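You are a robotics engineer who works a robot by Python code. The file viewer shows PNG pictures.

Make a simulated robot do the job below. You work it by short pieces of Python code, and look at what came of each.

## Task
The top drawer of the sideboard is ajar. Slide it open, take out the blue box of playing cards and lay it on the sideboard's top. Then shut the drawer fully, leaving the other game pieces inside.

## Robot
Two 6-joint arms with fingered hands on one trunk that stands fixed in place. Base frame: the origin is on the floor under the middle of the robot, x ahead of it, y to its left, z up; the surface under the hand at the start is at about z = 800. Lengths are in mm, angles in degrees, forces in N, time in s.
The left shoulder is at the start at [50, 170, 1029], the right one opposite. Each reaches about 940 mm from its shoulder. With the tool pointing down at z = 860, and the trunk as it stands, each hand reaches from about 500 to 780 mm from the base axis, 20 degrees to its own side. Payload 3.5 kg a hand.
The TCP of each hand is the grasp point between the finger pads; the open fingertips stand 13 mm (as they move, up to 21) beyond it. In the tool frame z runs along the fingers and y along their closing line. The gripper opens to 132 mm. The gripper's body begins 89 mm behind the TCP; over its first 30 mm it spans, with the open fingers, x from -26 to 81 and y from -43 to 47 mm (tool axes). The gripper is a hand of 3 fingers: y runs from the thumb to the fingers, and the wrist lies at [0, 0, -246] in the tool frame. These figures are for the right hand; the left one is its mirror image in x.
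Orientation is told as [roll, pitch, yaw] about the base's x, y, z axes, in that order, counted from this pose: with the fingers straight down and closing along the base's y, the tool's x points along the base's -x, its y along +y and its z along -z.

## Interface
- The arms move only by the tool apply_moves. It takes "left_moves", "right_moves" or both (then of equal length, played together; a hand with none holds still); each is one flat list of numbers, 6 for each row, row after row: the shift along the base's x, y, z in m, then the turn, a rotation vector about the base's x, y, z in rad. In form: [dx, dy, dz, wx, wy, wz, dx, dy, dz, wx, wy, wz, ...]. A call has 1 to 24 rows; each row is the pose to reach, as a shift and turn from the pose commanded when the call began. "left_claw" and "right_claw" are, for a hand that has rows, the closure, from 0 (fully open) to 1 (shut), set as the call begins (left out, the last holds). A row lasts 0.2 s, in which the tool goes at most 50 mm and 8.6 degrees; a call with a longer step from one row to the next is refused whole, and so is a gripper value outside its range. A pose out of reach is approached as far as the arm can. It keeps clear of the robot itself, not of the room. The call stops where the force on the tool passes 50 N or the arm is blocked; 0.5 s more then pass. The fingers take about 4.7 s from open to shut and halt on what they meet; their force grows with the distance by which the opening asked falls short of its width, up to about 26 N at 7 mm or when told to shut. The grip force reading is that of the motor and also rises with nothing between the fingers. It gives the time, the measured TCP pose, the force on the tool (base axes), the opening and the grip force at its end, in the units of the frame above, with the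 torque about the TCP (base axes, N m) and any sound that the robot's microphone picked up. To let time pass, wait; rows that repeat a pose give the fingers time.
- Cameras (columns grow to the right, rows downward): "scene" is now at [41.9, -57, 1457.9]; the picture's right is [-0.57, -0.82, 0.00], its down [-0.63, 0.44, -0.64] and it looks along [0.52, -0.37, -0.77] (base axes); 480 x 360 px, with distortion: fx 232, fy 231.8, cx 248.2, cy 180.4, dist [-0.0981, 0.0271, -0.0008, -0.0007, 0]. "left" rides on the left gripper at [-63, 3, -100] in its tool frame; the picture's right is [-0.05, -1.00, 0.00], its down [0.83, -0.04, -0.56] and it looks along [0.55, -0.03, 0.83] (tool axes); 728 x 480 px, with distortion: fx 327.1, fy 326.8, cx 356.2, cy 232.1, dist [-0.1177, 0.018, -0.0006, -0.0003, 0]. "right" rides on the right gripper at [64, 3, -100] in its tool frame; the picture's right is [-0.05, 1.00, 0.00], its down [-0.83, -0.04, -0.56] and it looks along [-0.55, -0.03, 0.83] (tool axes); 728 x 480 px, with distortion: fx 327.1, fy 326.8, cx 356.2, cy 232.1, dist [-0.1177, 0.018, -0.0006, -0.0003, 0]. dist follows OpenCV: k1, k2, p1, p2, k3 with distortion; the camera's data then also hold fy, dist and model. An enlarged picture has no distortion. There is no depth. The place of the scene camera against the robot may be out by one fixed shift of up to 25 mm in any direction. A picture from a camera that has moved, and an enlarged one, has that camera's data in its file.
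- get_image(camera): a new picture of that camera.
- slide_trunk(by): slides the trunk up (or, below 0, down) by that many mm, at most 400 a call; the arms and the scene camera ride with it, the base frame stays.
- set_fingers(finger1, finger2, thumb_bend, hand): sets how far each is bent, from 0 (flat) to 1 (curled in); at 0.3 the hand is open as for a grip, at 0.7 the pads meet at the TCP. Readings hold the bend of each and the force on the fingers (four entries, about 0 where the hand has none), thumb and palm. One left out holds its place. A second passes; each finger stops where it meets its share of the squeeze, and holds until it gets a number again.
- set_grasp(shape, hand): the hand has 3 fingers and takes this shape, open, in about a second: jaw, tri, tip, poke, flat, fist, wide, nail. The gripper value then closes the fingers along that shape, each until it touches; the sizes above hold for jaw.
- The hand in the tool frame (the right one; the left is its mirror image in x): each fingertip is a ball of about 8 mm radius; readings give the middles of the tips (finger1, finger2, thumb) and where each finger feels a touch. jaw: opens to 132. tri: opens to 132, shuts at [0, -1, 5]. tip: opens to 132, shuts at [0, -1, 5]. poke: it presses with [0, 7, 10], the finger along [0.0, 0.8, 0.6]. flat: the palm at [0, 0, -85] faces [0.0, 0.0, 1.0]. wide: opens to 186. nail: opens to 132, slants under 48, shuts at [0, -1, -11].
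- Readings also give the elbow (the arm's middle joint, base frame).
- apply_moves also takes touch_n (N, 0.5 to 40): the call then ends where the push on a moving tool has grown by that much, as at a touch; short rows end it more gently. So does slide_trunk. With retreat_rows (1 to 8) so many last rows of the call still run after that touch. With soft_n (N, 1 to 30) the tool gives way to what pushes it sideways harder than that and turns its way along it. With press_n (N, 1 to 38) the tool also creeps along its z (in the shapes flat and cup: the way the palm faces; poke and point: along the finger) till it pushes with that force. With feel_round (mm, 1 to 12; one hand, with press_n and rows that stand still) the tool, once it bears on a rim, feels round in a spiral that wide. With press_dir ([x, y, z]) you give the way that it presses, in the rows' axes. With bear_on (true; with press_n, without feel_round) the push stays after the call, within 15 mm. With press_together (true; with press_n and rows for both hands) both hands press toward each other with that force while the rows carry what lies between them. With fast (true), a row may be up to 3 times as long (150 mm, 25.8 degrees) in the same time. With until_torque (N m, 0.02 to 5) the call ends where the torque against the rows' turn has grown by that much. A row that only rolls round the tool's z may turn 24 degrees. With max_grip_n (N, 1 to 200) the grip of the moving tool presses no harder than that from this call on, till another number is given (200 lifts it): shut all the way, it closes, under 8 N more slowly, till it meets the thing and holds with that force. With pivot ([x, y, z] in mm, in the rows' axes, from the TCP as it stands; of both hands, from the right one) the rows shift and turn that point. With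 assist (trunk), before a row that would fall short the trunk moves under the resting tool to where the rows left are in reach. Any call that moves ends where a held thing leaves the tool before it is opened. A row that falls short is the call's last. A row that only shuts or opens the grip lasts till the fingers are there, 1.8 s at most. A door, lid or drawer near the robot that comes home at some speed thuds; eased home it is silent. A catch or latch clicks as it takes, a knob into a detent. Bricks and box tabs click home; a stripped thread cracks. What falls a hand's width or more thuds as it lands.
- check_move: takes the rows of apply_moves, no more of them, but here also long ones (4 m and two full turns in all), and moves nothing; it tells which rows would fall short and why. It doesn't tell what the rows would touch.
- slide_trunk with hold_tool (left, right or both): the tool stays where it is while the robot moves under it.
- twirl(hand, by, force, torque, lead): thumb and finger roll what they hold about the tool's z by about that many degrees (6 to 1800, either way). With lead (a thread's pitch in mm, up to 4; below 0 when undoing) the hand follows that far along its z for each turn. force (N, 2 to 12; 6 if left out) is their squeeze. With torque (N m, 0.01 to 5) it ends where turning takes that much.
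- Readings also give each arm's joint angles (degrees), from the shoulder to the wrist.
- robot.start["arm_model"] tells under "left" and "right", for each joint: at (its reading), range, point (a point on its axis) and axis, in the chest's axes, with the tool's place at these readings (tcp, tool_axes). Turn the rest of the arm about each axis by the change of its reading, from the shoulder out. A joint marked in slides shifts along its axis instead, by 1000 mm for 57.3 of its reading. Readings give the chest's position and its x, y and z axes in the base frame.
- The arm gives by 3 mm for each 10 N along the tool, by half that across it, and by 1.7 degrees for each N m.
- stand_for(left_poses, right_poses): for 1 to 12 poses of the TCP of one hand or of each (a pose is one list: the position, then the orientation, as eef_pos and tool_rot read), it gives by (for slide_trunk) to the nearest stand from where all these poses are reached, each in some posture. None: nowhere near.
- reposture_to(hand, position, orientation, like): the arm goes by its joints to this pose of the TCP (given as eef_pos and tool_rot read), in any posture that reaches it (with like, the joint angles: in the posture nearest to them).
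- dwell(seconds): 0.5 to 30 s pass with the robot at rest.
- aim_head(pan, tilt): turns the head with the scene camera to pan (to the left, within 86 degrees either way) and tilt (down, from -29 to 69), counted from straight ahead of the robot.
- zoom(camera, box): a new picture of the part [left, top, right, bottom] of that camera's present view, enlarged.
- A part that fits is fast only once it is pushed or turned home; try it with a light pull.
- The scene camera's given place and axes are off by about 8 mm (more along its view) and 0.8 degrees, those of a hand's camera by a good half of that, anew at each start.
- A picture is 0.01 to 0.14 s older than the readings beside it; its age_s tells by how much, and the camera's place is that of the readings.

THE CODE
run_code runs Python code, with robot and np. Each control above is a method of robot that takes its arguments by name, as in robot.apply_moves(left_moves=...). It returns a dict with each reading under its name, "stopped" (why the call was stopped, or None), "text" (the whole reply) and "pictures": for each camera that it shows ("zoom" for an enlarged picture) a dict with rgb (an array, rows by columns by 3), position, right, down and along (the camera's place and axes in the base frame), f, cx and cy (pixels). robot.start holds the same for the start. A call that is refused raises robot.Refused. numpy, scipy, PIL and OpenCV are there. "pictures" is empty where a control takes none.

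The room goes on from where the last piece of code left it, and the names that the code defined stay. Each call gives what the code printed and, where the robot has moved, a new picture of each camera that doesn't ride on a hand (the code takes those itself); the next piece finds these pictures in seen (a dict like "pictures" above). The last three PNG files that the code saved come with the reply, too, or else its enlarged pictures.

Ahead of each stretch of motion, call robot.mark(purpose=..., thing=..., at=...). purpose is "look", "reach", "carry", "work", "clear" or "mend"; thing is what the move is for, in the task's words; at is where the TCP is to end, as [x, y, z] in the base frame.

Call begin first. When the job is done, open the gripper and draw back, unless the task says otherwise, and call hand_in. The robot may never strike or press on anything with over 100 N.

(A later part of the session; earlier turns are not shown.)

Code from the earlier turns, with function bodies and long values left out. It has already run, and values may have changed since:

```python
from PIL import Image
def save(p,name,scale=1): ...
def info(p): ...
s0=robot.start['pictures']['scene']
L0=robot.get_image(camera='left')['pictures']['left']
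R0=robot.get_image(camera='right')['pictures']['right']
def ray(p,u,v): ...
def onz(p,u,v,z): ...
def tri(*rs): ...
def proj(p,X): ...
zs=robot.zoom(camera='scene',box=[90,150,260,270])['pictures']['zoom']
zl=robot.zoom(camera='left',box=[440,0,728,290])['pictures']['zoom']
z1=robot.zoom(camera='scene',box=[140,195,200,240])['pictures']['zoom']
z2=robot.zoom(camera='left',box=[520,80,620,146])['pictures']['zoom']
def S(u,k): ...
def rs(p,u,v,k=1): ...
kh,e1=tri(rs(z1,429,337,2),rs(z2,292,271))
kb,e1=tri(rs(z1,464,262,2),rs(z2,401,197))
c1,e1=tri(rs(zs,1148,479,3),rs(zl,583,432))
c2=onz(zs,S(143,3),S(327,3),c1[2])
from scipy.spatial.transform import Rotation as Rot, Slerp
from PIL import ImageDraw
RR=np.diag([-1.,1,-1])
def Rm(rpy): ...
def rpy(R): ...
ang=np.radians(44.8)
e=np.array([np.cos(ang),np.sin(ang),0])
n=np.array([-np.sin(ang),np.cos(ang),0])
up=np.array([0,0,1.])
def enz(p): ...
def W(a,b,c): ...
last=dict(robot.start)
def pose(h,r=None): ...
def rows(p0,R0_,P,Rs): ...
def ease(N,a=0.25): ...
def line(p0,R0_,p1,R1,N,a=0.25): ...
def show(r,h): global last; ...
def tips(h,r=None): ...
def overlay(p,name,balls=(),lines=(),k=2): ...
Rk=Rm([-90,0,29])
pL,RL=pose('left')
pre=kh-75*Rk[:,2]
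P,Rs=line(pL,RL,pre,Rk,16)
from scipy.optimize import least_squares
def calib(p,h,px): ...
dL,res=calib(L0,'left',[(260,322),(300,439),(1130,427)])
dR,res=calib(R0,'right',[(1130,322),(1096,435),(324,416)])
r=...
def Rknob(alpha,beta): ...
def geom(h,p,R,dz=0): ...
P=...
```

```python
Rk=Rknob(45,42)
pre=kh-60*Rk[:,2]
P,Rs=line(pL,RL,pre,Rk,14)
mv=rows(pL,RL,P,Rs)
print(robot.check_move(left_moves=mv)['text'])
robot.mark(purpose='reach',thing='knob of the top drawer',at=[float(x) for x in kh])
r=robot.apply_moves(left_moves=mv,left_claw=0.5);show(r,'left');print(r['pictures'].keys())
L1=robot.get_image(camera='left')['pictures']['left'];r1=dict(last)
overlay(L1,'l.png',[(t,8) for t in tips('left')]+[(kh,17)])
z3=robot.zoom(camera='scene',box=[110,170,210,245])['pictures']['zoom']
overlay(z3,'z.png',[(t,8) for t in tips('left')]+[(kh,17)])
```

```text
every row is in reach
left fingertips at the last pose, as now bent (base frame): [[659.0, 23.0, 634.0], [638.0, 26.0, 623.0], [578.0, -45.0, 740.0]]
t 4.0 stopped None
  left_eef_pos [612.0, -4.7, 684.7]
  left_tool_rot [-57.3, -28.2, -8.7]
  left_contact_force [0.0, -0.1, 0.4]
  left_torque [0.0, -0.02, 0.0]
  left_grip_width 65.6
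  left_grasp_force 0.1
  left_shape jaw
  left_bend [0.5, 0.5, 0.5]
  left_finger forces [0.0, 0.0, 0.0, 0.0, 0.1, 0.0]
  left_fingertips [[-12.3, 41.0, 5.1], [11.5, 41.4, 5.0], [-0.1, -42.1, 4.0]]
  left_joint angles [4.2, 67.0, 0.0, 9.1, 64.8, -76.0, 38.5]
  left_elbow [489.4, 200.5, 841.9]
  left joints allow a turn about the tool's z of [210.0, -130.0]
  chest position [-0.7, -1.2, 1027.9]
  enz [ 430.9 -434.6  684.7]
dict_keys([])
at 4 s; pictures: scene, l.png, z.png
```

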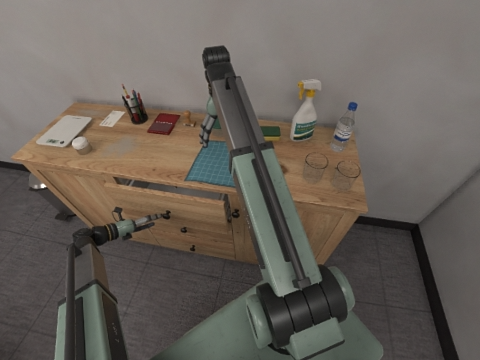

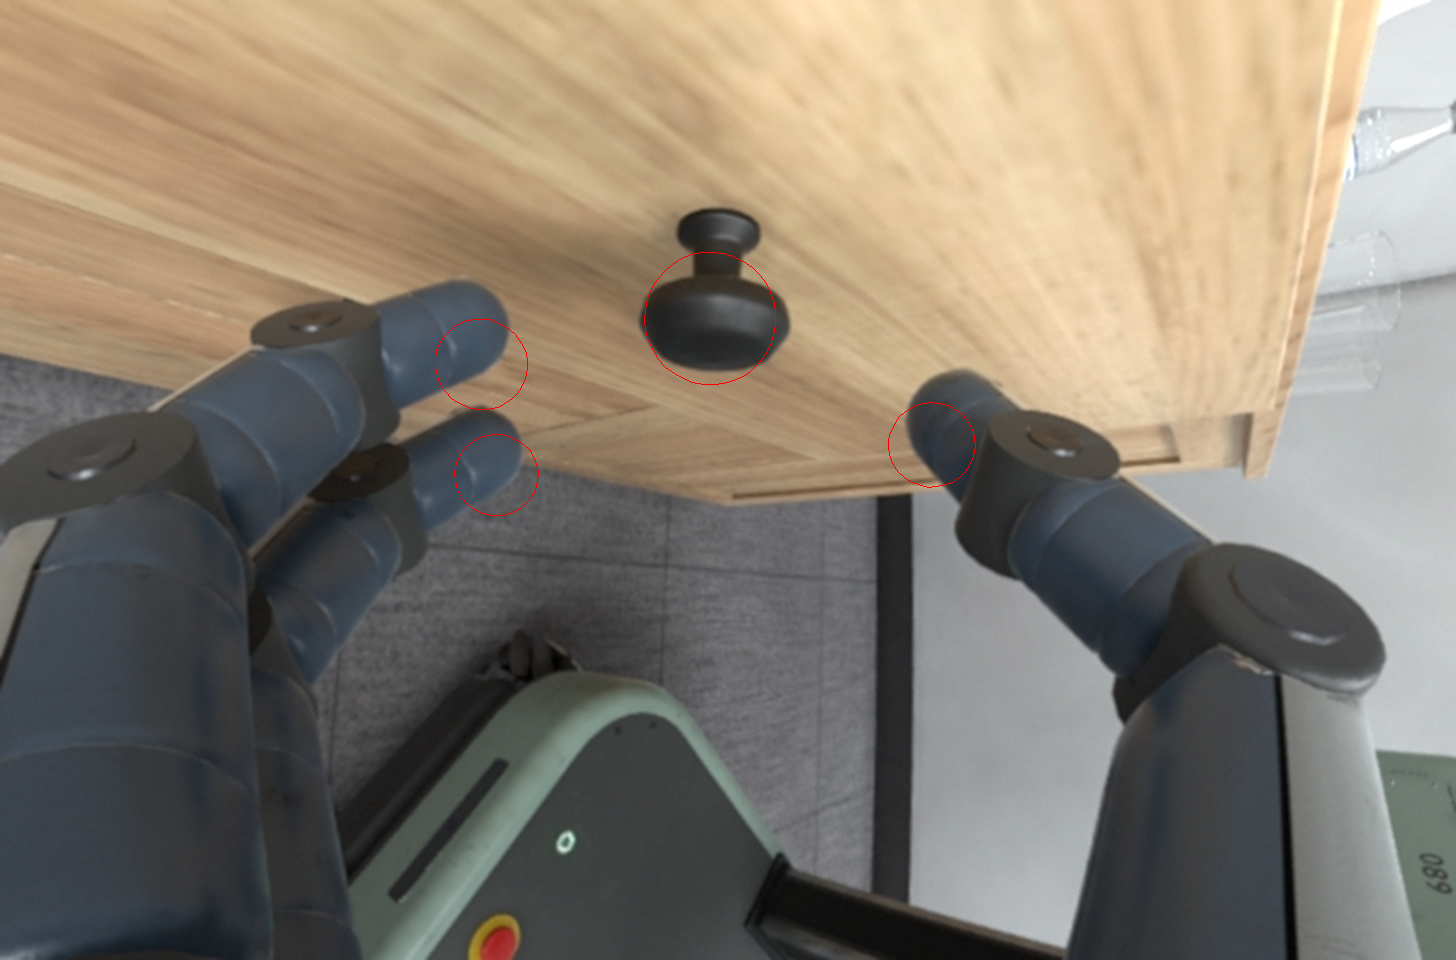

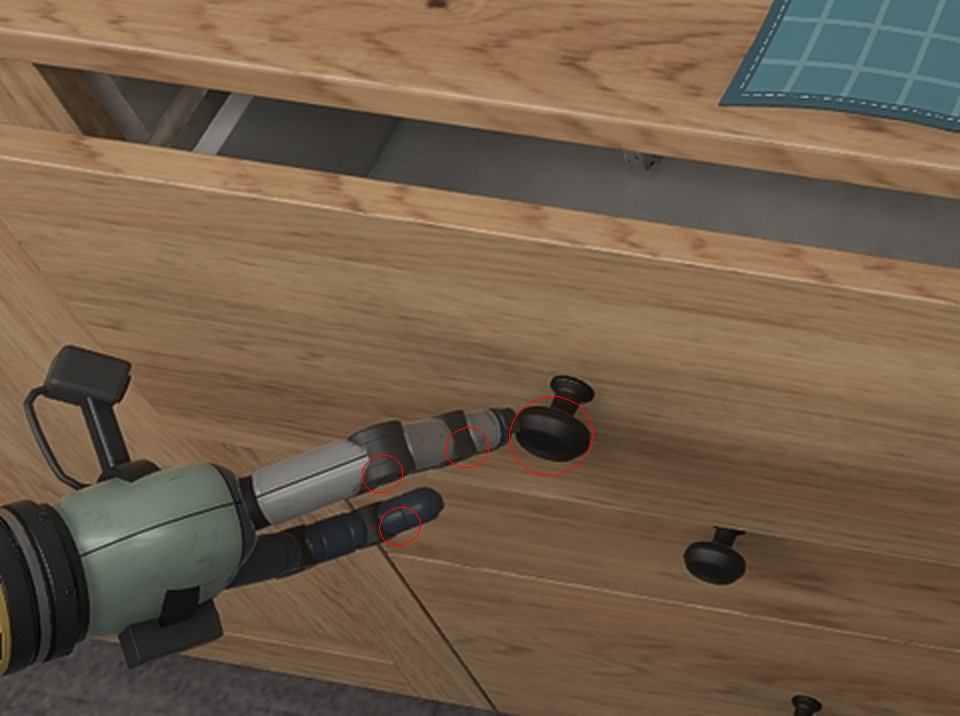

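```python
r0=dict(robot.start)
def corr(p,cam,r,x):
    i={'scene':0,'left':6,'right':12}[cam];d=x[i:i+3];w=np.radians(x[i+3:i+6])
    if cam!='scene':
        R=pose(cam,r)[1];d=R@d;w=R@w
    q=dict(p);Q=Rot.from_rotvec(w).as_matrix()
    q['position']=p['position']+d
    for k in('right','down','along'):q[k]=Q@p[k]
    return q
obs=[] # pic,cam,readings,point(name or xyz),u,v,scale,sigma(px of pic)
def O(p,cam,r,pt,u,v,k,s): obs.append((p,cam,r,pt,S(u,k),S(v,k),s))
for t,px in zip(tips('left',r0),[(260,322),(300,439),(1130,427)]):O(L0,'left',r0,t,*px,2,3)
for t,px in zip(tips('right',r0),[(1130,322),(1096,435),(324,416)]):O(R0,'right',r0,t,*px,2,3)
for t,px in zip(tips('left',r1),[(461,327),(479,449),(952,413)]):O(L1,'left',r1,t,*px,2,3)
T=tips('left',r1);O(z3,'scene',r1,T[1],425,506,2,2);O(z3,'scene',r1,T[2],497,426,2,2)
O(z1,'scene',r0,'kh',429,337,2,2);O(z2,'left',r0,'kh',292,271,1,3);O(L1,'left',r1,'kh',715,322,2,1.5)
O(z1,'scene',r0,'kb',464,262,2,2);O(z2,'left',r0,'kb',401,197,1,3);O(L1,'left',r1,'kb',719,231,2,1.5)
O(zs,'scene',r0,'cl',826,287,3,1);O(zl,'left',r0,'cl',674,266,1,1);O(R0,'right',r0,'cl',1093,286,2,1)
O(zs,'scene',r0,'kn',574,196,3,1);O(zl,'left',r0,'kn',719,31,1,1.5)
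O(zs,'scene',r0,'c1',1148,479,3,1);O(zl,'left',r0,'c1',583,432,1,1);O(L1,'left',r1,'c1',1276,408,2,2)
O(zs,'scene',r0,'c2',143,327,3,1);O(R0,'right',r0,'c2',1377,537,2,1)
O(zs,'scene',r0,'k3',890,845,3,1);O(zl,'left',r0,'k3',272,130,1,1)
O(s0,'scene',r0,'tc',1102,632,3,1);O(L1,'left',r1,'tc',1268,478,2,1.5)
pts0={'kh':kh,'kb':kb,'cl':[620,-170,803],'kn':[750,-100,800],'c1':c1,'c2':c2,'k3':[660,-100,180],'tc':[146,-623,800]}
dia=[(z1,'scene',r0,429,337,2,133/2),(L1,'left',r1,715,322,2,149/2)]
def BA():
    names=list(pts0)
    def f(x):
        X={k:x[19+3*i:22+3*i] for i,k in enumerate(names)}
        out=list(x[0:3]/14)+list(x[3:6]/.6)+list(x[6:9]/6)+list(x[9:12]/.35)+list(x[12:15]/6)+list(x[15:18]/.35)
        for p,cam,r,pt,u,v,s in obs:
            q=corr(p,cam,r,x);out+=list((proj(q,X[pt] if isinstance(pt,str) else pt)[0]-[u,v])/s)
        for p,cam,r,u,v,k,w in dia:
            q=corr(p,cam,r,x);out.append((x[18]*q['f']/((X['kh']-q['position'])@q['along'])-w)/1.5)
        return np.array(out)
    x0=np.concatenate([np.zeros(18),[34]]+[np.array(pts0[k],float) for k in names])
    s=least_squares(f,x0);x=s.x
    print('scene',x[:6],'left',x[6:12],'right',x[12:18],'dia',x[18]);print('res',s.fun[18:])
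    X={k:x[19+3*i:22+3*i] for i,k in enumerate(names)}
    for k in names:print(k,X[k],enz(X[k]))
    return x,X
cx,X=BA()
d=X['c2']-X['c1'];print(np.degrees(np.arctan2(d[1],d[0])))
p,R=pose('left');print('knob in tool',R.T@(X['kh']-p))
```

```text
scene [-7.   8.9  7.5  0.2  0.  -0.1] left [11.3 -0.7  8.7 -0.1 -0.2 -0.4] right [-8.9 -0.9 -1.2  0.1  0.1 -0.2] dia 33.89573015515881
res [ 2.  -1.3  1.2  0.6 -0.4  0.4  0.3 -0.2 -0.7  0.2  0.1  0.5 -1.6 -0.7
 -1.6  0.3  0.5  1.   0.2  0.6 -1.   1.   0.3 -0.3 -0.1 -0.2  0.1  0.3
  0.3 -0.5 -0.4 -0.3  0.4  0.2  0.3 -0.3 -0.1 -0.1  0.2 -0.1  0.  -0.1
 -0.   0.  -0.3  0.4  0.5 -0.1 -0.3  0.6 -0.1 -0.2 -0.  -0.2 -0.1  0.2
  0.1 -0.  -0.  -0.3 -0.1  0.2 -0.8  0.7]
kh [615.  -47.6 661.4] [ 402.8 -467.1  661.4]
kb [631.3 -64.  661.7] [ 402.9 -490.3  661.7]
cl [ 621.2 -164.1  801.1] [ 325.2 -554.1  801.1]
kn [742.2 -88.4 802. ] [ 464.4 -585.7  802. ]
c1 [ 459.5 -236.6  776.7] [ 159.3 -491.6  776.7]
c2 [800.2 105.2 781.4] [ 642.  -489.2  781.4]
k3 [659.7 -86.9 191.7] [ 406.8 -526.5  191.7]
tc [ 142.2 -620.7  798.8] [-336.5 -540.6  798.8]
45.087718674705464
knob in tool [ 2.7 -1.6 48.9]
at 4 s; pictures: none, as the robot has not moved
```

```python
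kh=X['kh'].copy()
ang=np.radians(45.0)
e=np.array([np.cos(ang),np.sin(ang),0]);n=np.array([-np.sin(ang),np.cos(ang),0])
g=kh-2*Rk[:,1]
P,Rs=line(pre,Rk,g,Rk,5)
r=robot.apply_moves(left_moves=rows(pre,Rk,P,Rs));show(r,'left')
if np.linalg.norm(r['left_contact_force'])<5:
    r=robot.apply_moves(left_moves=[0]*6,left_claw=1.0);show(r,'left');print(r['text'])
L2=corr(robot.get_image(camera='left')['pictures']['left'],'left',last,cx)
overlay(L2,'l.png',[(t,8) for t in tips('left')]+[(kh,17)])
z4=corr(robot.zoom(camera='scene',box=[120,180,200,240])['pictures']['zoom'],'scene',last,cx)
save(z4,'z.png',2)
```

```text
t 5.5 stopped None
  left_eef_pos [614.6, -48.1, 663.9]
  left_tool_rot [-57.2, -28.2, -8.8]
  left_contact_force [-0.1, 0.3, -1.2]
  left_torque [0.03, -0.01, 0.01]
  left_grip_width 65.6
  left_grasp_force 0.0
  left_shape jaw
  left_bend [0.5, 0.5, 0.5]
  left_finger forces [0.0, 0.1, 0.0, 0.1, 0.1, 0.0]
  left_fingertips [[-12.3, 41.0, 5.1], [11.5, 41.4, 5.0], [-0.1, -42.1, 4.0]]
  left_joint angles [-0.4, 65.1, 0.0, 9.6, 66.7, -71.4, 38.5]
  left_elbow [493.8, 166.2, 824.2]
  left joints allow a turn about the tool's z of [210.0, -130.0]
  chest position [-0.7, -1.2, 1027.9]
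  enz [ 400.6 -468.6  663.9]
t 7.8 stopped None
  left_eef_pos [614.4, -50.0, 662.5]
  left_tool_rot [-57.3, -28.5, -9.0]
  left_contact_force [2.3, -3.4, 0.9]
  left_mean force [0.41, -0.71, -0.2]
  left_torque [-0.02, -0.12, -0.17]
  left_grip_width 27.2
  left_grasp_force 25.5
  left_shape jaw
  left_bend [0.63, 0.61, 0.63]
  left_finger forces [11.7, 13.4, 0.1, 0.0, 23.4, 0.0]
  left_fingertips [[-12.6, 20.2, 4.8], [11.8, 23.2, 5.1], [-0.2, -18.7, 2.7]]
  left_touch [[-8.1, 18.7, 0.7], [9.7, 17.2, 3.6], [-0.6, -14.3, 1.8]]
  left_joint angles [-0.6, 65.0, 0.0, 9.7, 66.7, -71.4, 38.3]
  left_elbow [493.6, 166.9, 825.5]
  left joints allow a turn about the tool's z of [210.0, -130.0]
  chest position [-0.5, -1.5, 1027.9]
  enz [ 399.1 -469.8  662.5]
time_s: 7.8
left_eef_pos: [614.4, -50.0, 662.5]
left_tool_rot: [-57.3, -28.5, -9.0]
left_contact_force: [2.3, -3.4, 0.9]
left_mean force: [0.41, -0.71, -0.2]
left_torque: [-0.02, -0.12, -0.17]
left_grip_width: 27.2
left_grasp_force: 25.5
left_shape: jaw
left_bend: [0.63, 0.61, 0.63]
left_finger forces: [11.7, 13.4, 0.1, 0.0, 23.4, 0.0]
left_fingertips: [[-12.6, 20.2, 4.8], [11.8, 23.2, 5.1], [-0.2, -18.7, 2.7]]
left_touch: [[-8.1, 18.7, 0.7], [9.7, 17.2, 3.6], [-0.6, -14.3, 1.8]]
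left_joint angles: [-0.6, 65.0, 0.0, 9.7, 66.7, -71.4, 38.3]
left_elbow: [493.6, 166.9, 825.5]
right_eef_pos: [582.1, -330.1, 972.9]
right_tool_rot: [0.0, 0.0, 0.0]
right_contact_force: [-0.5, -0.6, 0.4]
right_mean force: [0.06, -0.07, -0.09]
right_torque: [0.01, 0.0, -0.02]
right_grip_width: 132.0
right_grasp_force: 0.1
right_shape: jaw
right_bend: [0.3, 0.3, 0.3]
right_finger forces: [0.1, 0.0, 0.0, 0.1, 0.0, 0.0]
right_fingertips: [[12.1, 74.3, 4.4], [-11.9, 73.2, 4.6], [-0.4, -74.7, 3.4]]
right_joint angles: [16.7, 109.0, 0.0, 9.6, 0.0, -109.0, -106.8]
right_elbow: [488.7, -303.1, 1188.9]
left joints allow a turn about the tool's z of: [210.0, -130.0]
trunk travel left (down, up): [-514.0, 196.0]
chest position: [-0.5, -1.5, 1027.9]
chest axes: [[1.0, -0.0001, -0.0004], [0.0001, 1.0, 0.0004], [0.0004, -0.0004, 1.0]]
head pan, tilt: [-34.9, 50.3]
at 8 s; pictures: scene, l.png, z.png
```

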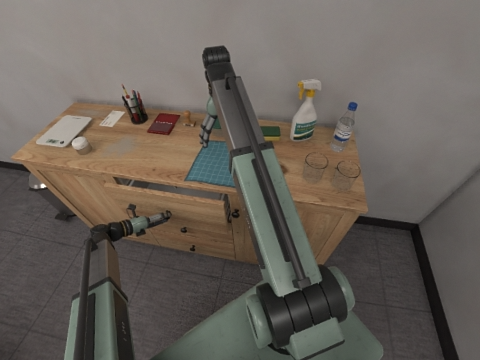

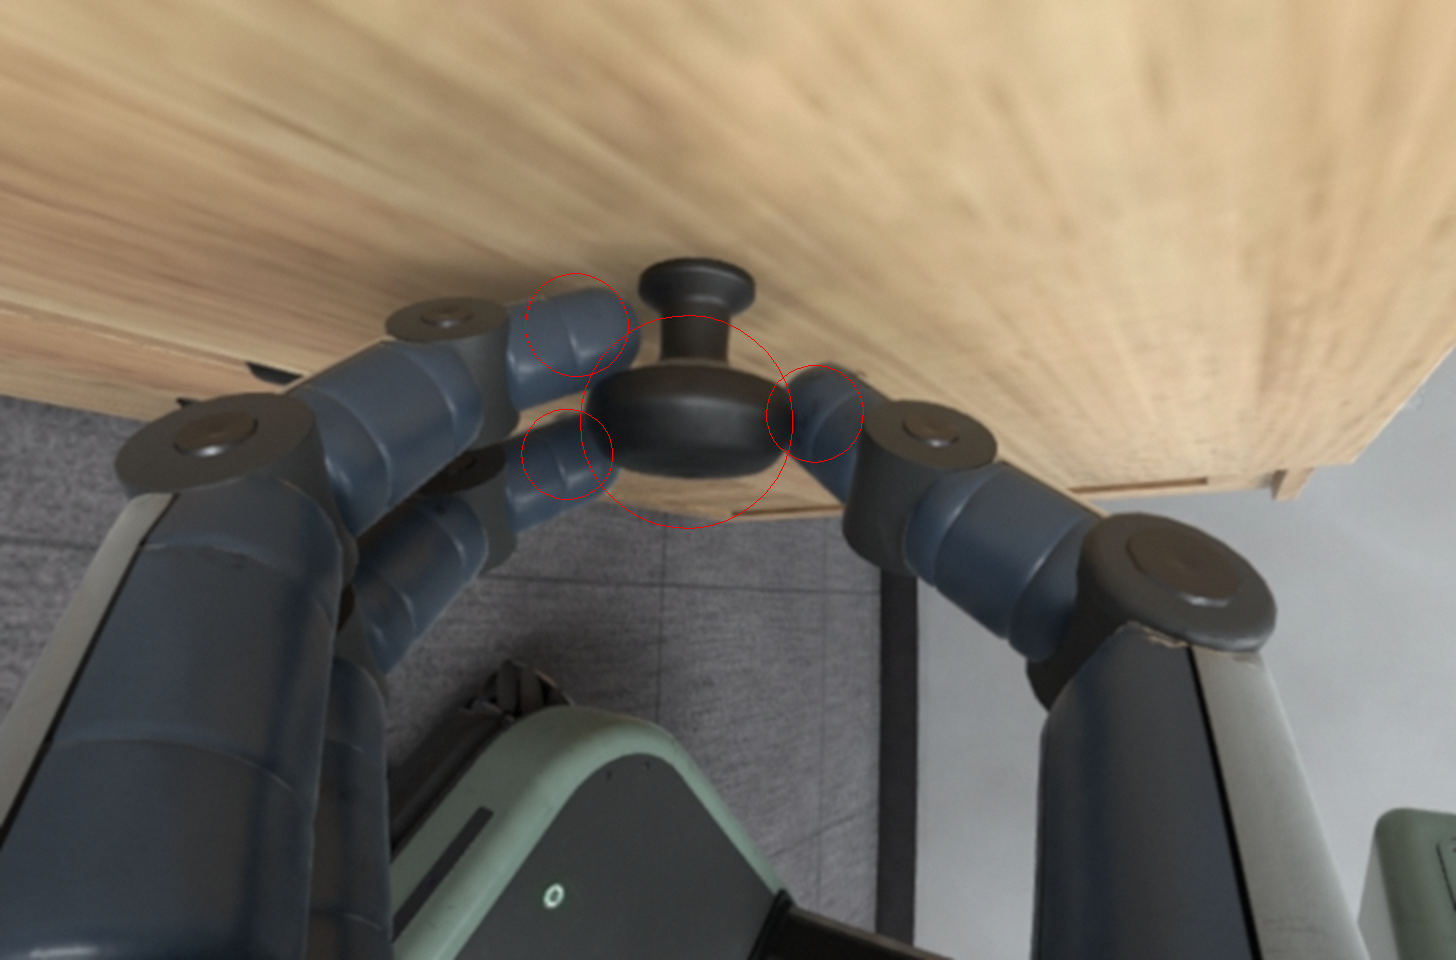

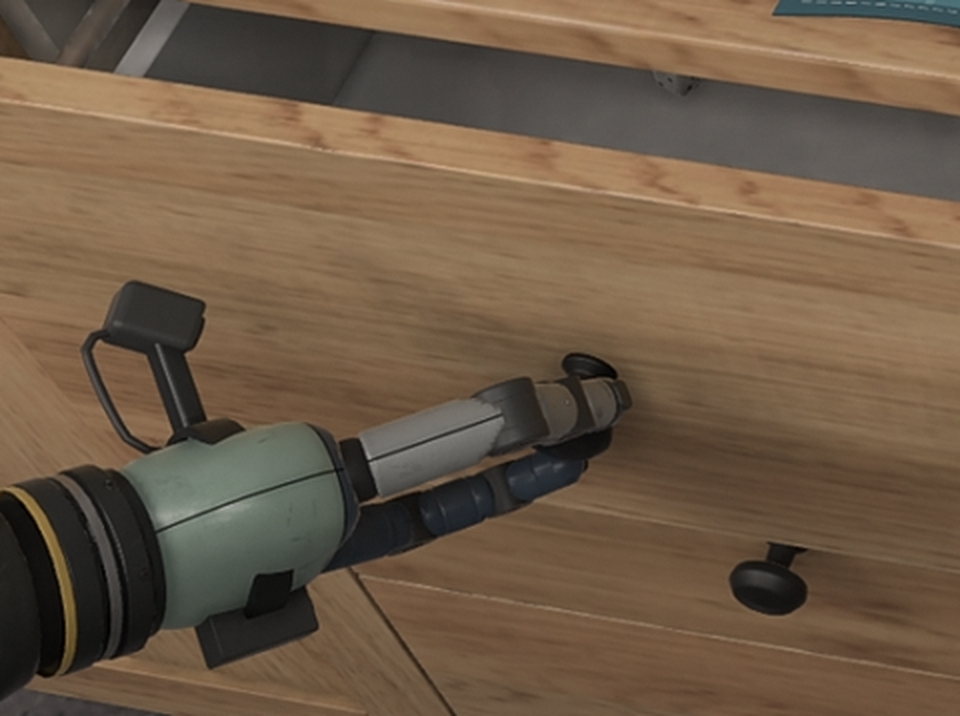

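```python
p0,R0_=pose('left');pk0=p0.copy()
P,Rs=line(p0,R0_,p0+170*n,R0_,15)
robot.mark(purpose='work',thing='top drawer',at=[float(x) for x in P[-1]])
r=robot.apply_moves(left_moves=rows(p0,R0_,P,Rs),soft_n=8);show(r,'left')
z5=corr(robot.zoom(camera='scene',box=[70,160,250,295])['pictures']['zoom'],'scene',last,cx)
save(z5,'z.png',3)
L3=corr(robot.get_image(camera='left')['pictures']['left'],'left',last,cx);save(L3,'l.png')
R1=corr(robot.get_image(camera='right')['pictures']['right'],'right',last,cx);save(R1,'r.png')
```

```text
t 11.3 stopped None
  left_eef_pos [495.5, 66.9, 661.9]
  left_tool_rot [-57.4, -28.7, -8.9]
  left_contact_force [7.5, -10.2, 0.2]
  left_torque [-0.01, -0.19, -0.12]
  left_grip_width 26.6
  left_grasp_force 25.8
  left_shape jaw
  left_bend [0.63, 0.61, 0.63]
  left_finger forces [14.6, 12.9, 0.0, 0.0, 22.9, 0.0]
  left_fingertips [[-12.6, 20.2, 4.8], [11.8, 23.2, 5.1], [-0.2, -18.7, 2.7]]
  left_touch [[-7.4, 19.3, -0.1], [10.2, 18.4, 3.4], [-1.1, -14.4, 2.1]]
  left_joint angles [15.2, 60.0, 0.0, 4.4, 62.1, -81.8, 27.2]
  left_elbow [383.1, 259.0, 830.9]
  left joints allow a turn about the tool's z of [200.0, -140.0]
  chest position [0.6, -0.2, 1029.3]
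  enz [ 397.7 -303.1  661.9]
at 11 s; pictures: scene, z.png, l.png, r.png
```

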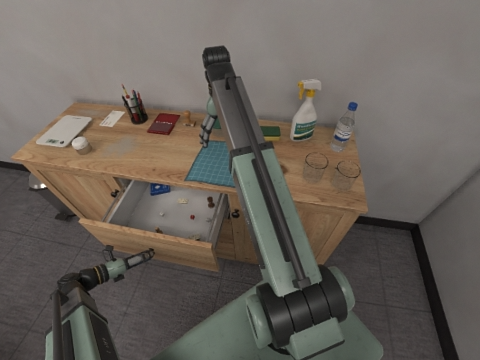

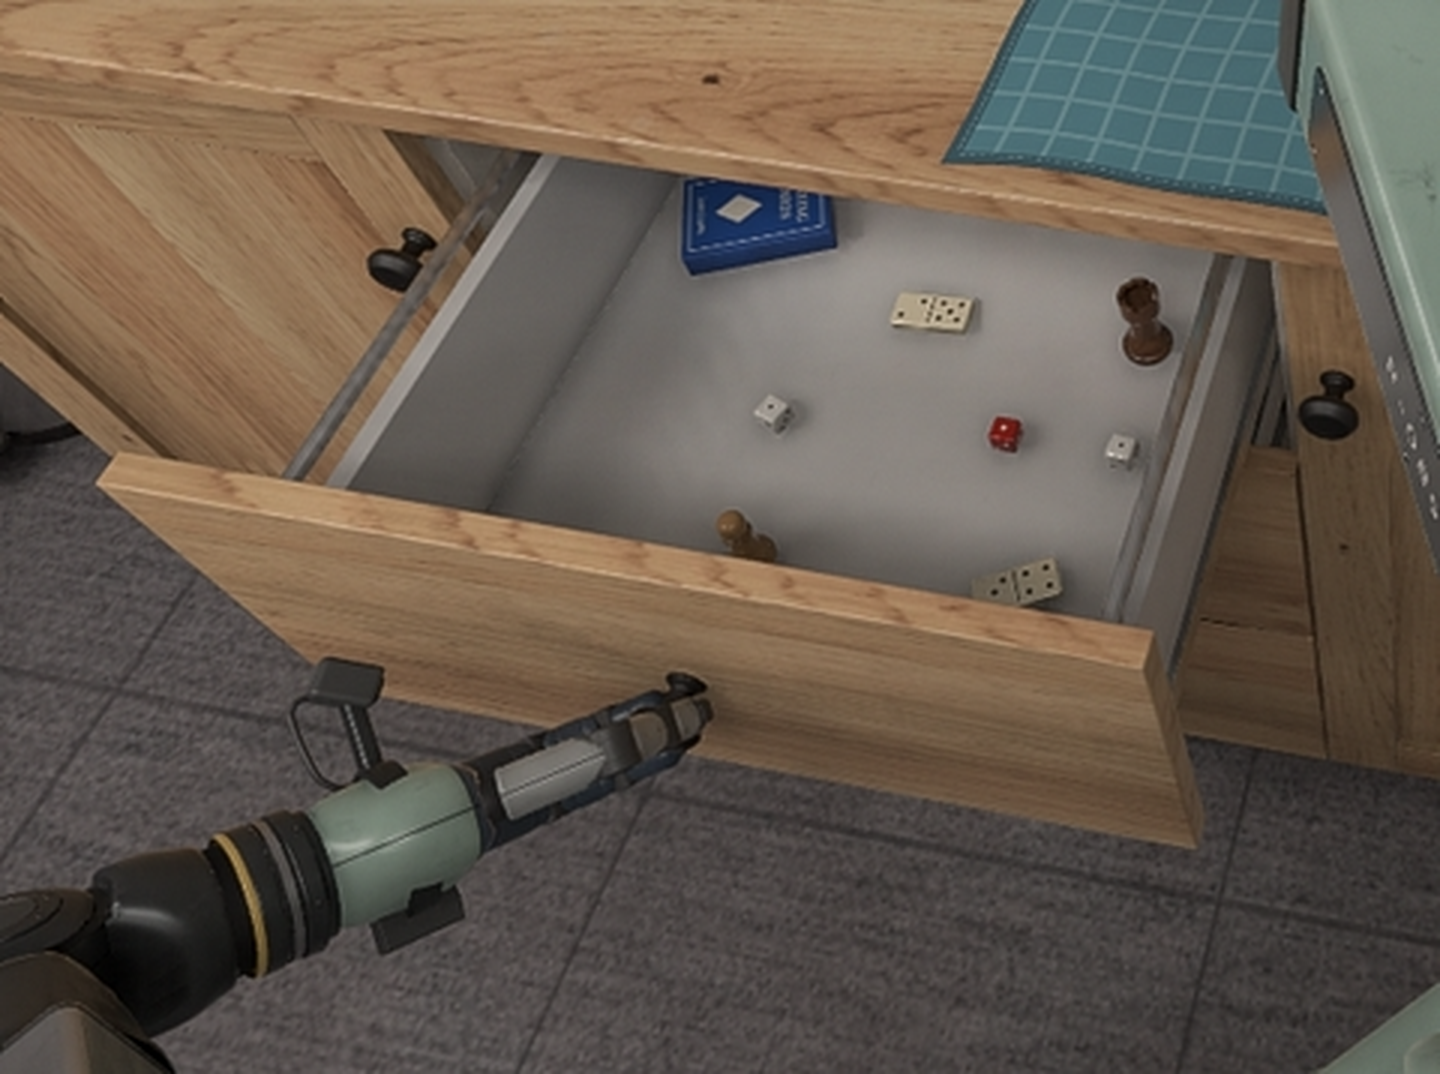

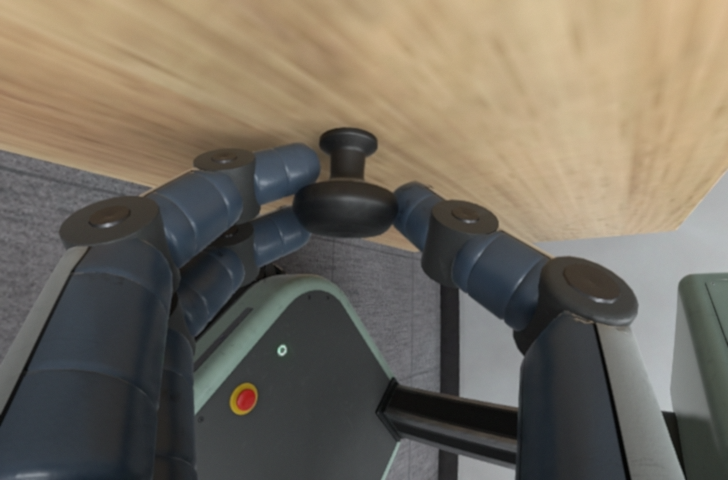

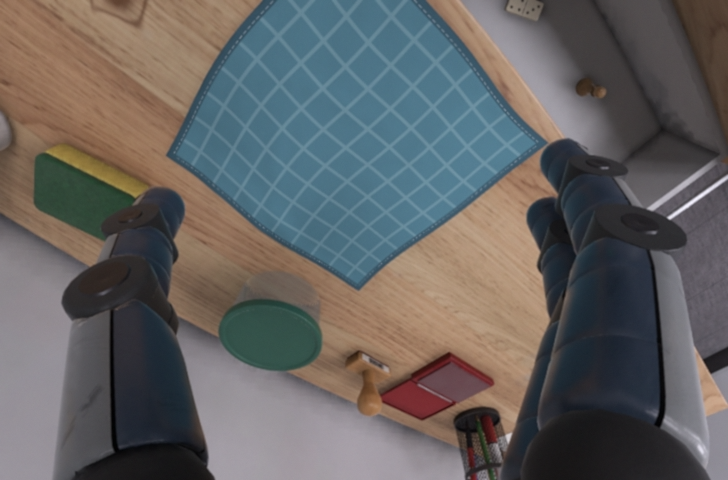

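```python
zr=corr(robot.zoom(camera='right',box=[480,0,728,230])['pictures']['zoom'],'right',last,cx);save(zr,'r.png',2)
z6=corr(robot.zoom(camera='scene',box=[130,165,190,210])['pictures']['zoom'],'scene',last,cx);save(z6,'z.png',3)
q,er=tri(rs(z5,733,527,3),rs(R1,599,91));print('pawn head',enz(q),er)
q,er=tri(rs(z5,1017,583,3),rs(R1,515,-1));print('domino',enz(q),er)
for zf in (555,570):
    print([enz(onz(z5,S(u,3),S(v,3),zf)) for u,v in [(692,275),(837,247),(491,510),(660,207),(773,420),(932,315),(1147,345)]])
print(enz(onz(z5,S(1196,3),S(846,3),545)),enz(onz(z5,S(1144,3),S(666,3),779)),enz(onz(z5,S(98,3),S(484,3),779)))
```

```text
pawn head [ 435.2 -425.6  621.6] [np.float64(1.4701366216588645), np.float64(1.4701366216588652)]
domino [ 276.3 -435.8  587.3] [np.float64(9.734084793699934), np.float64(9.734084793699964)]
[array([ 575.1, -620.1,  555. ]), array([ 491. , -657.8,  555. ]), array([ 617. , -440.7,  555. ]), array([ 621., -669.,  555.]), array([ 478.6, -526.8,  555. ]), array([ 410.3, -617.2,  555. ]), array([ 268.8, -618.8,  555. ])]
[array([ 565.5, -610.9,  570. ]), array([ 482.7, -648. ,  570. ]), array([ 606.6, -434.4,  570. ]), array([ 610.6, -658.9,  570. ]), array([ 470.5, -519.1,  570. ]), array([ 403.3, -608. ,  570. ]), array([ 264.2, -609.6,  570. ])]
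[ 161.2 -328.7  545. ] [ 157.9 -327.4  779. ] [ 643.2 -328.4  779. ]
at 11 s; pictures: r.png, z.png
```

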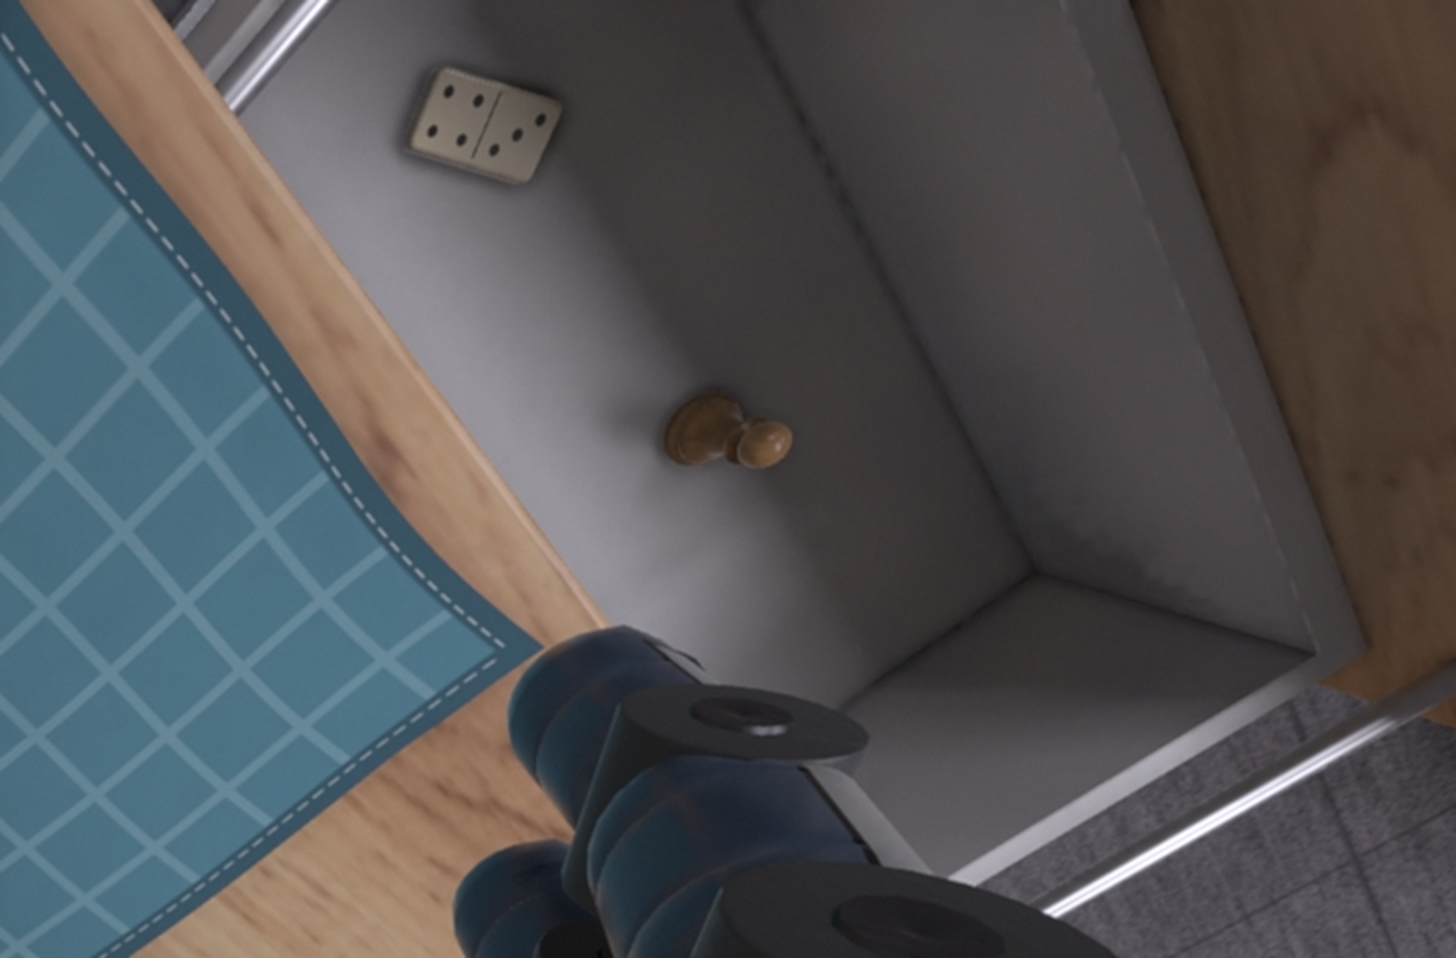

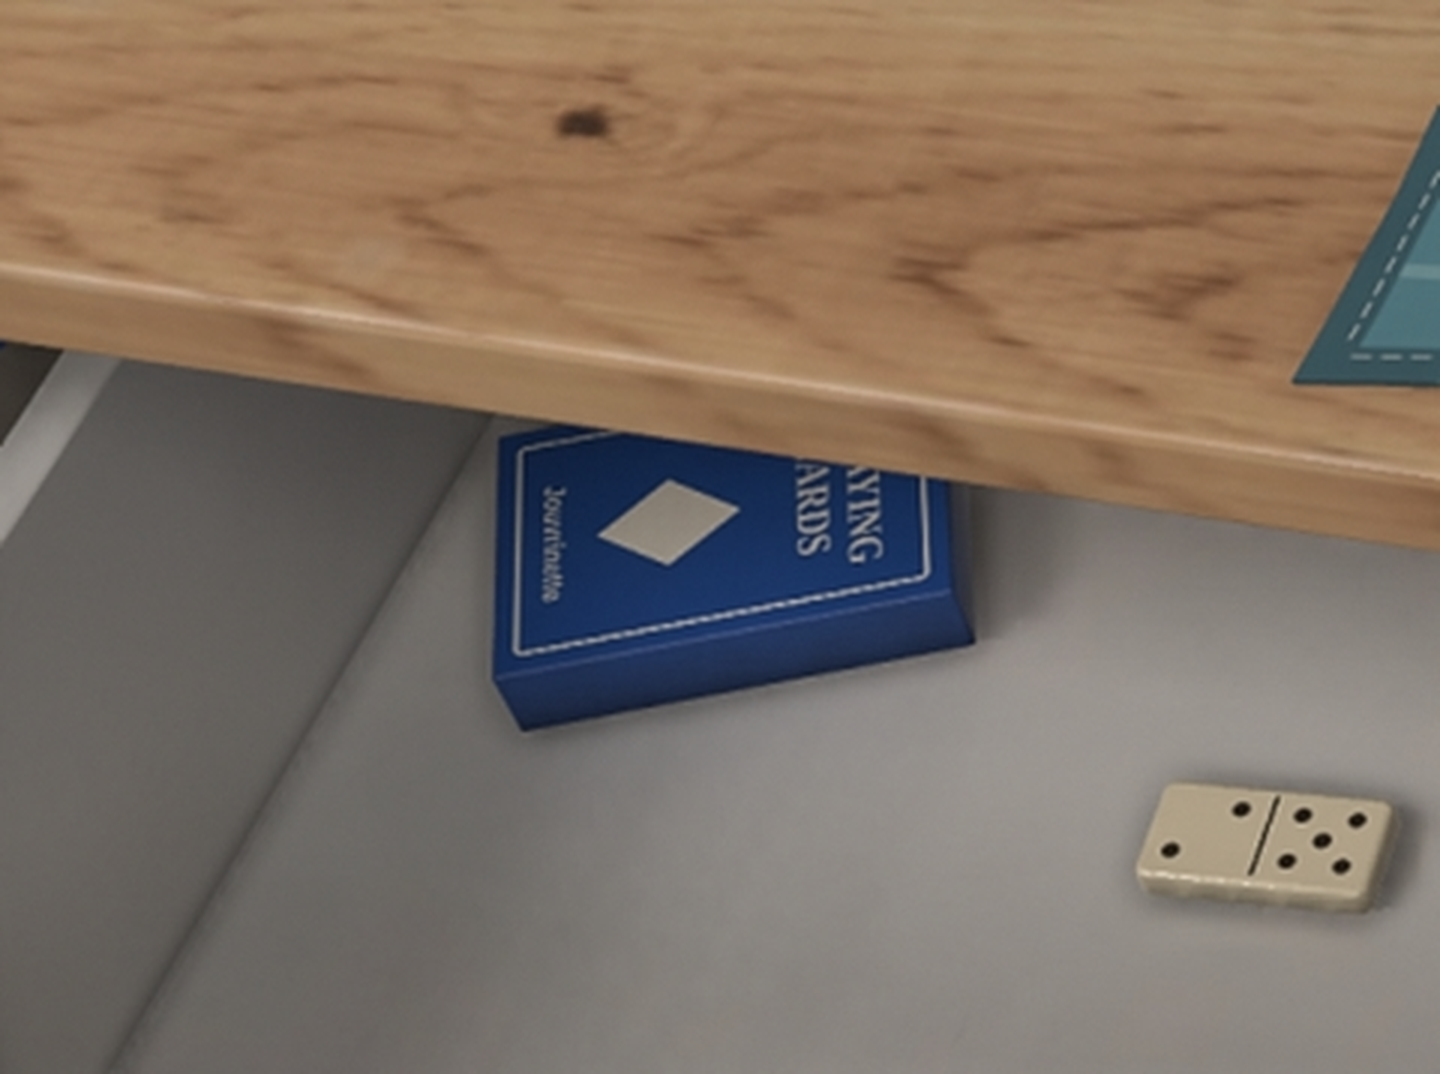

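```python
def oz(p,u,v,k,z): return enz(onz(p,S(u,k),S(v,k),z))
q,er=tri(rs(z5,1017,583,3),rs(zr,486,125,2));print('domino',enz(q),er)
q,er=tri(rs(z5,733,527,3),rs(zr,765,444,2));print('pawn',enz(q),er)
for zf in (570,578,586):
    c=[oz(z6,u,v,3,zf+19) for u,v in[(493,679),(948,589),(499,437)]]
    b=[oz(z6,u,v,3,zf) for u,v in[(523,731),(975,643)]]
    print(zf,c,b,np.linalg.norm(c[0]-c[1]),np.linalg.norm(c[0]-c[2]),'ctr',(c[1]+c[2])/2)
    print('   wall',oz(z6,110,1070,3,zf),oz(z6,490,418,3,zf),'corner',oz(zr,1036,572,2,zf),oz(zr,742,0,2,zf))
print('top edge',oz(z6,0,268,3,800),oz(z6,1439,474,3,800),oz(zr,135,0,2,800),oz(zr,608,625,2,800))
for zz in (680,700,720,740,760):
    print(zz,'wall top',oz(zr,1315,654,2,zz),oz(z5,347,487,3,zz),'rail',oz(zr,1050,910,2,zz),oz(z5,292,475,3,zz))
p0,R0_=pose('left')
print(robot.check_move(left_moves=rows(p0,R0_,[p0+n*t for t in range(20,201,20)],[R0_]*10))['text'])
print([geom('left',p0+n*t,R0_).round(0).tolist() for t in range(20,201,20)])
```

```text
domino [ 283.4 -434.3  591.2] [np.float64(1.7364849359041152), np.float64(1.7364849359041894)]
pawn [ 435.9 -425.6  622.2] [np.float64(0.5403784587517947), np.float64(0.5403784587517139)]
570 [array([ 564.7, -609.2,  589. ]), array([ 482.2, -646.9,  589. ]), array([ 591.5, -668.7,  589. ])] [array([ 565.1, -609.7,  570. ]), array([ 481.7, -647.2,  570. ])] 90.72000598488276 65.2847726603734 ctr [ 536.9 -657.8  589. ]
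   wall [ 609.3 -518.9  570. ] [ 608.8 -686.5  570. ] corner [ 609.7 -347.   570. ] [ 322.  -349.3  570. ]
578 [array([ 559.4, -604.2,  597. ]), array([ 477.7, -641.6,  597. ]), array([ 586. , -663.1,  597. ])] [array([ 560. , -604.8,  578. ]), array([ 477.4, -642. ,  578. ])] 89.89190772637797 64.68884890618017 ctr [ 531.9 -652.3  597. ]
   wall [ 603.7 -514.7  578. ] [ 603.3 -680.9  578. ] corner [ 602.3 -351.1  578. ] [ 319.1 -353.4  578. ]
586 [array([ 554.2, -599.1,  605. ]), array([ 473.2, -636.2,  605. ]), array([ 580.6, -657.6,  605. ])] [array([ 554.8, -599.9,  586. ]), array([ 473. , -636.7,  586. ])] 89.06380946787353 64.09292515198705 ctr [ 526.9 -646.9  605. ]
   wall [ 598.2 -510.6  586. ] [ 597.8 -675.3  586. ] corner [ 594.8 -355.1  586. ] [ 316.2 -357.4  586. ]
top edge [ 543.8 -541.3  800. ] [ 295.5 -540.8  800. ] [ 155.  -542.4  800. ] [ 331.8 -539.7  800. ]
680 wall top [ 613.  -345.6  680. ] [ 610.4 -387.7  680. ] rail [ 661.5 -445.8  680. ] [ 642.2 -389.1  680. ]
700 wall top [ 589.  -358.7  700. ] [ 594.6 -379.4  700. ] rail [ 635.1 -453.9  700. ] [ 625.6 -380.7  700. ]
720 wall top [ 565.  -371.9  720. ] [ 578.8 -371.   720. ] rail [ 608.6 -461.9  720. ] [ 609.  -372.4  720. ]
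740 wall top [ 541.1 -385.   740. ] [ 563.  -362.6  740. ] rail [ 582.2 -470.   740. ] [ 592.4 -364.   740. ]
760 wall top [ 517.1 -398.1  760. ] [ 547.2 -354.3  760. ] rail [ 555.7 -478.   760. ] [ 575.8 -355.6  760. ]
left hand would fall short: row 6, 7, 8, 9, 10 (row 6: the arm would meet the robot's body; short by 13.0 mm and 0.0 degrees; the last pose is in reach with the trunk moved by -50.0 mm; with assist the robot looks for a place from which the rows are in reach)
left fingertips at the last pose, as now bent (base frame): [[373.0, 216.0, 652.0], [354.0, 221.0, 639.0], [344.0, 201.0, 677.0]]
[[489.0, -31.0, 18.0, 83.0], [481.0, -31.0, 20.0, 85.0], [475.0, -32.0, 23.0, 86.0], [468.0, -32.0, 25.0, 88.0], [463.0, -33.0, 28.0, 90.0], [459.0, -33.0, 31.0, 92.0], [455.0, -33.0, 34.0, 93.0], [452.0, -34.0, 37.0, 95.0], [450.0, -34.0, 40.0, 97.0], [449.0, -34.0, 43.0, 99.0]]
at 11 s; pictures: scene
```

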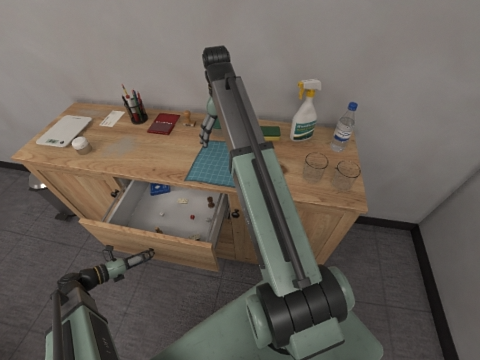

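```python
p0,R0_=pose('left')
robot.mark(purpose='work',thing='top drawer',at=[float(x) for x in p0+140*n])
r=robot.slide_trunk(by=-32,hold_tool='left');show(r,'left')
F=np.array(r['left_contact_force']);print('F',enz(F))
if r['stopped'] is None and r['left_grip_width']>20:
    p0,R0_=pose('left')
    nd=n-0.006*e
    tn=float(np.clip(19+F@n,6,19))
    P=[p0+nd*t for t in np.linspace(0,100,21)[1:]]
    r=robot.apply_moves(left_moves=rows(p0,R0_,P,[R0_]*len(P)),touch_n=tn);show(r,'left');print(tn,'F',enz(np.array(r['left_contact_force'])))
z5=corr(robot.zoom(camera='scene',box=[50,160,250,310])['pictures']['zoom'],'scene',last,cx)
save(z5,'z.png',3)
L3=corr(robot.get_image(camera='left')['pictures']['left'],'left',last,cx);save(L3,'l.png')
```

```text
t 12.4 stopped None
  left_eef_pos [495.1, 67.3, 662.0]
  left_tool_rot [-57.2, -28.6, -9.1]
  left_contact_force [7.7, -8.2, 0.5]
  left_torque [-0.04, -0.12, -0.16]
  left_grip_width 26.6
  left_grasp_force 26.2
  left_shape jaw
  left_bend [0.63, 0.61, 0.63]
  left_finger forces [14.4, 13.4, 0.0, 0.0, 22.5, 0.1]
  left_fingertips [[-12.6, 20.2, 4.8], [11.8, 23.2, 5.1], [-0.2, -18.7, 2.7]]
  left_touch [[-7.8, 18.7, 0.1], [10.0, 17.3, 3.8], [-0.9, -13.8, 2.3]]
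  left_joint angles [15.2, 63.3, 0.0, 3.5, 61.6, -83.4, 30.1]
  left_elbow [379.8, 259.4, 824.9]
  chest position [-0.8, -0.1, 996.2]
  enz [ 397.7 -302.5  662. ]
F [ -0.4 -11.2   0.5]
t 16.9 stopped None
  left_eef_pos [425.1, 138.7, 663.3]
  left_tool_rot [-57.4, -28.7, -9.1]
  left_contact_force [7.5, -9.1, -0.7]
  left_torque [-0.01, -0.13, -0.19]
  left_grip_width 26.7
  left_grasp_force 25.6
  left_shape jaw
  left_bend [0.63, 0.61, 0.63]
  left_finger forces [14.4, 12.5, 0.0, 0.0, 23.1, 0.1]
  left_fingertips [[-12.6, 20.2, 4.8], [11.8, 23.2, 5.1], [-0.2, -18.7, 2.7]]
  left_touch [[-7.7, 19.2, 0.1], [10.0, 17.9, 4.3], [-1.6, -14.8, 2.0]]
  left_joint angles [28.0, 60.9, 0.0, 1.6, 56.0, -91.9, 22.3]
  left_elbow [316.8, 311.4, 828.7]
  left joints allow a turn about the tool's z of [190.0, -150.0]
  chest position [-1.0, 0.0, 996.4]
  enz [ 398.7 -202.5  663.3]
7.757002179133895 F [ -1.1 -11.7  -0.7]
at 17 s; pictures: scene, z.png, l.png
```

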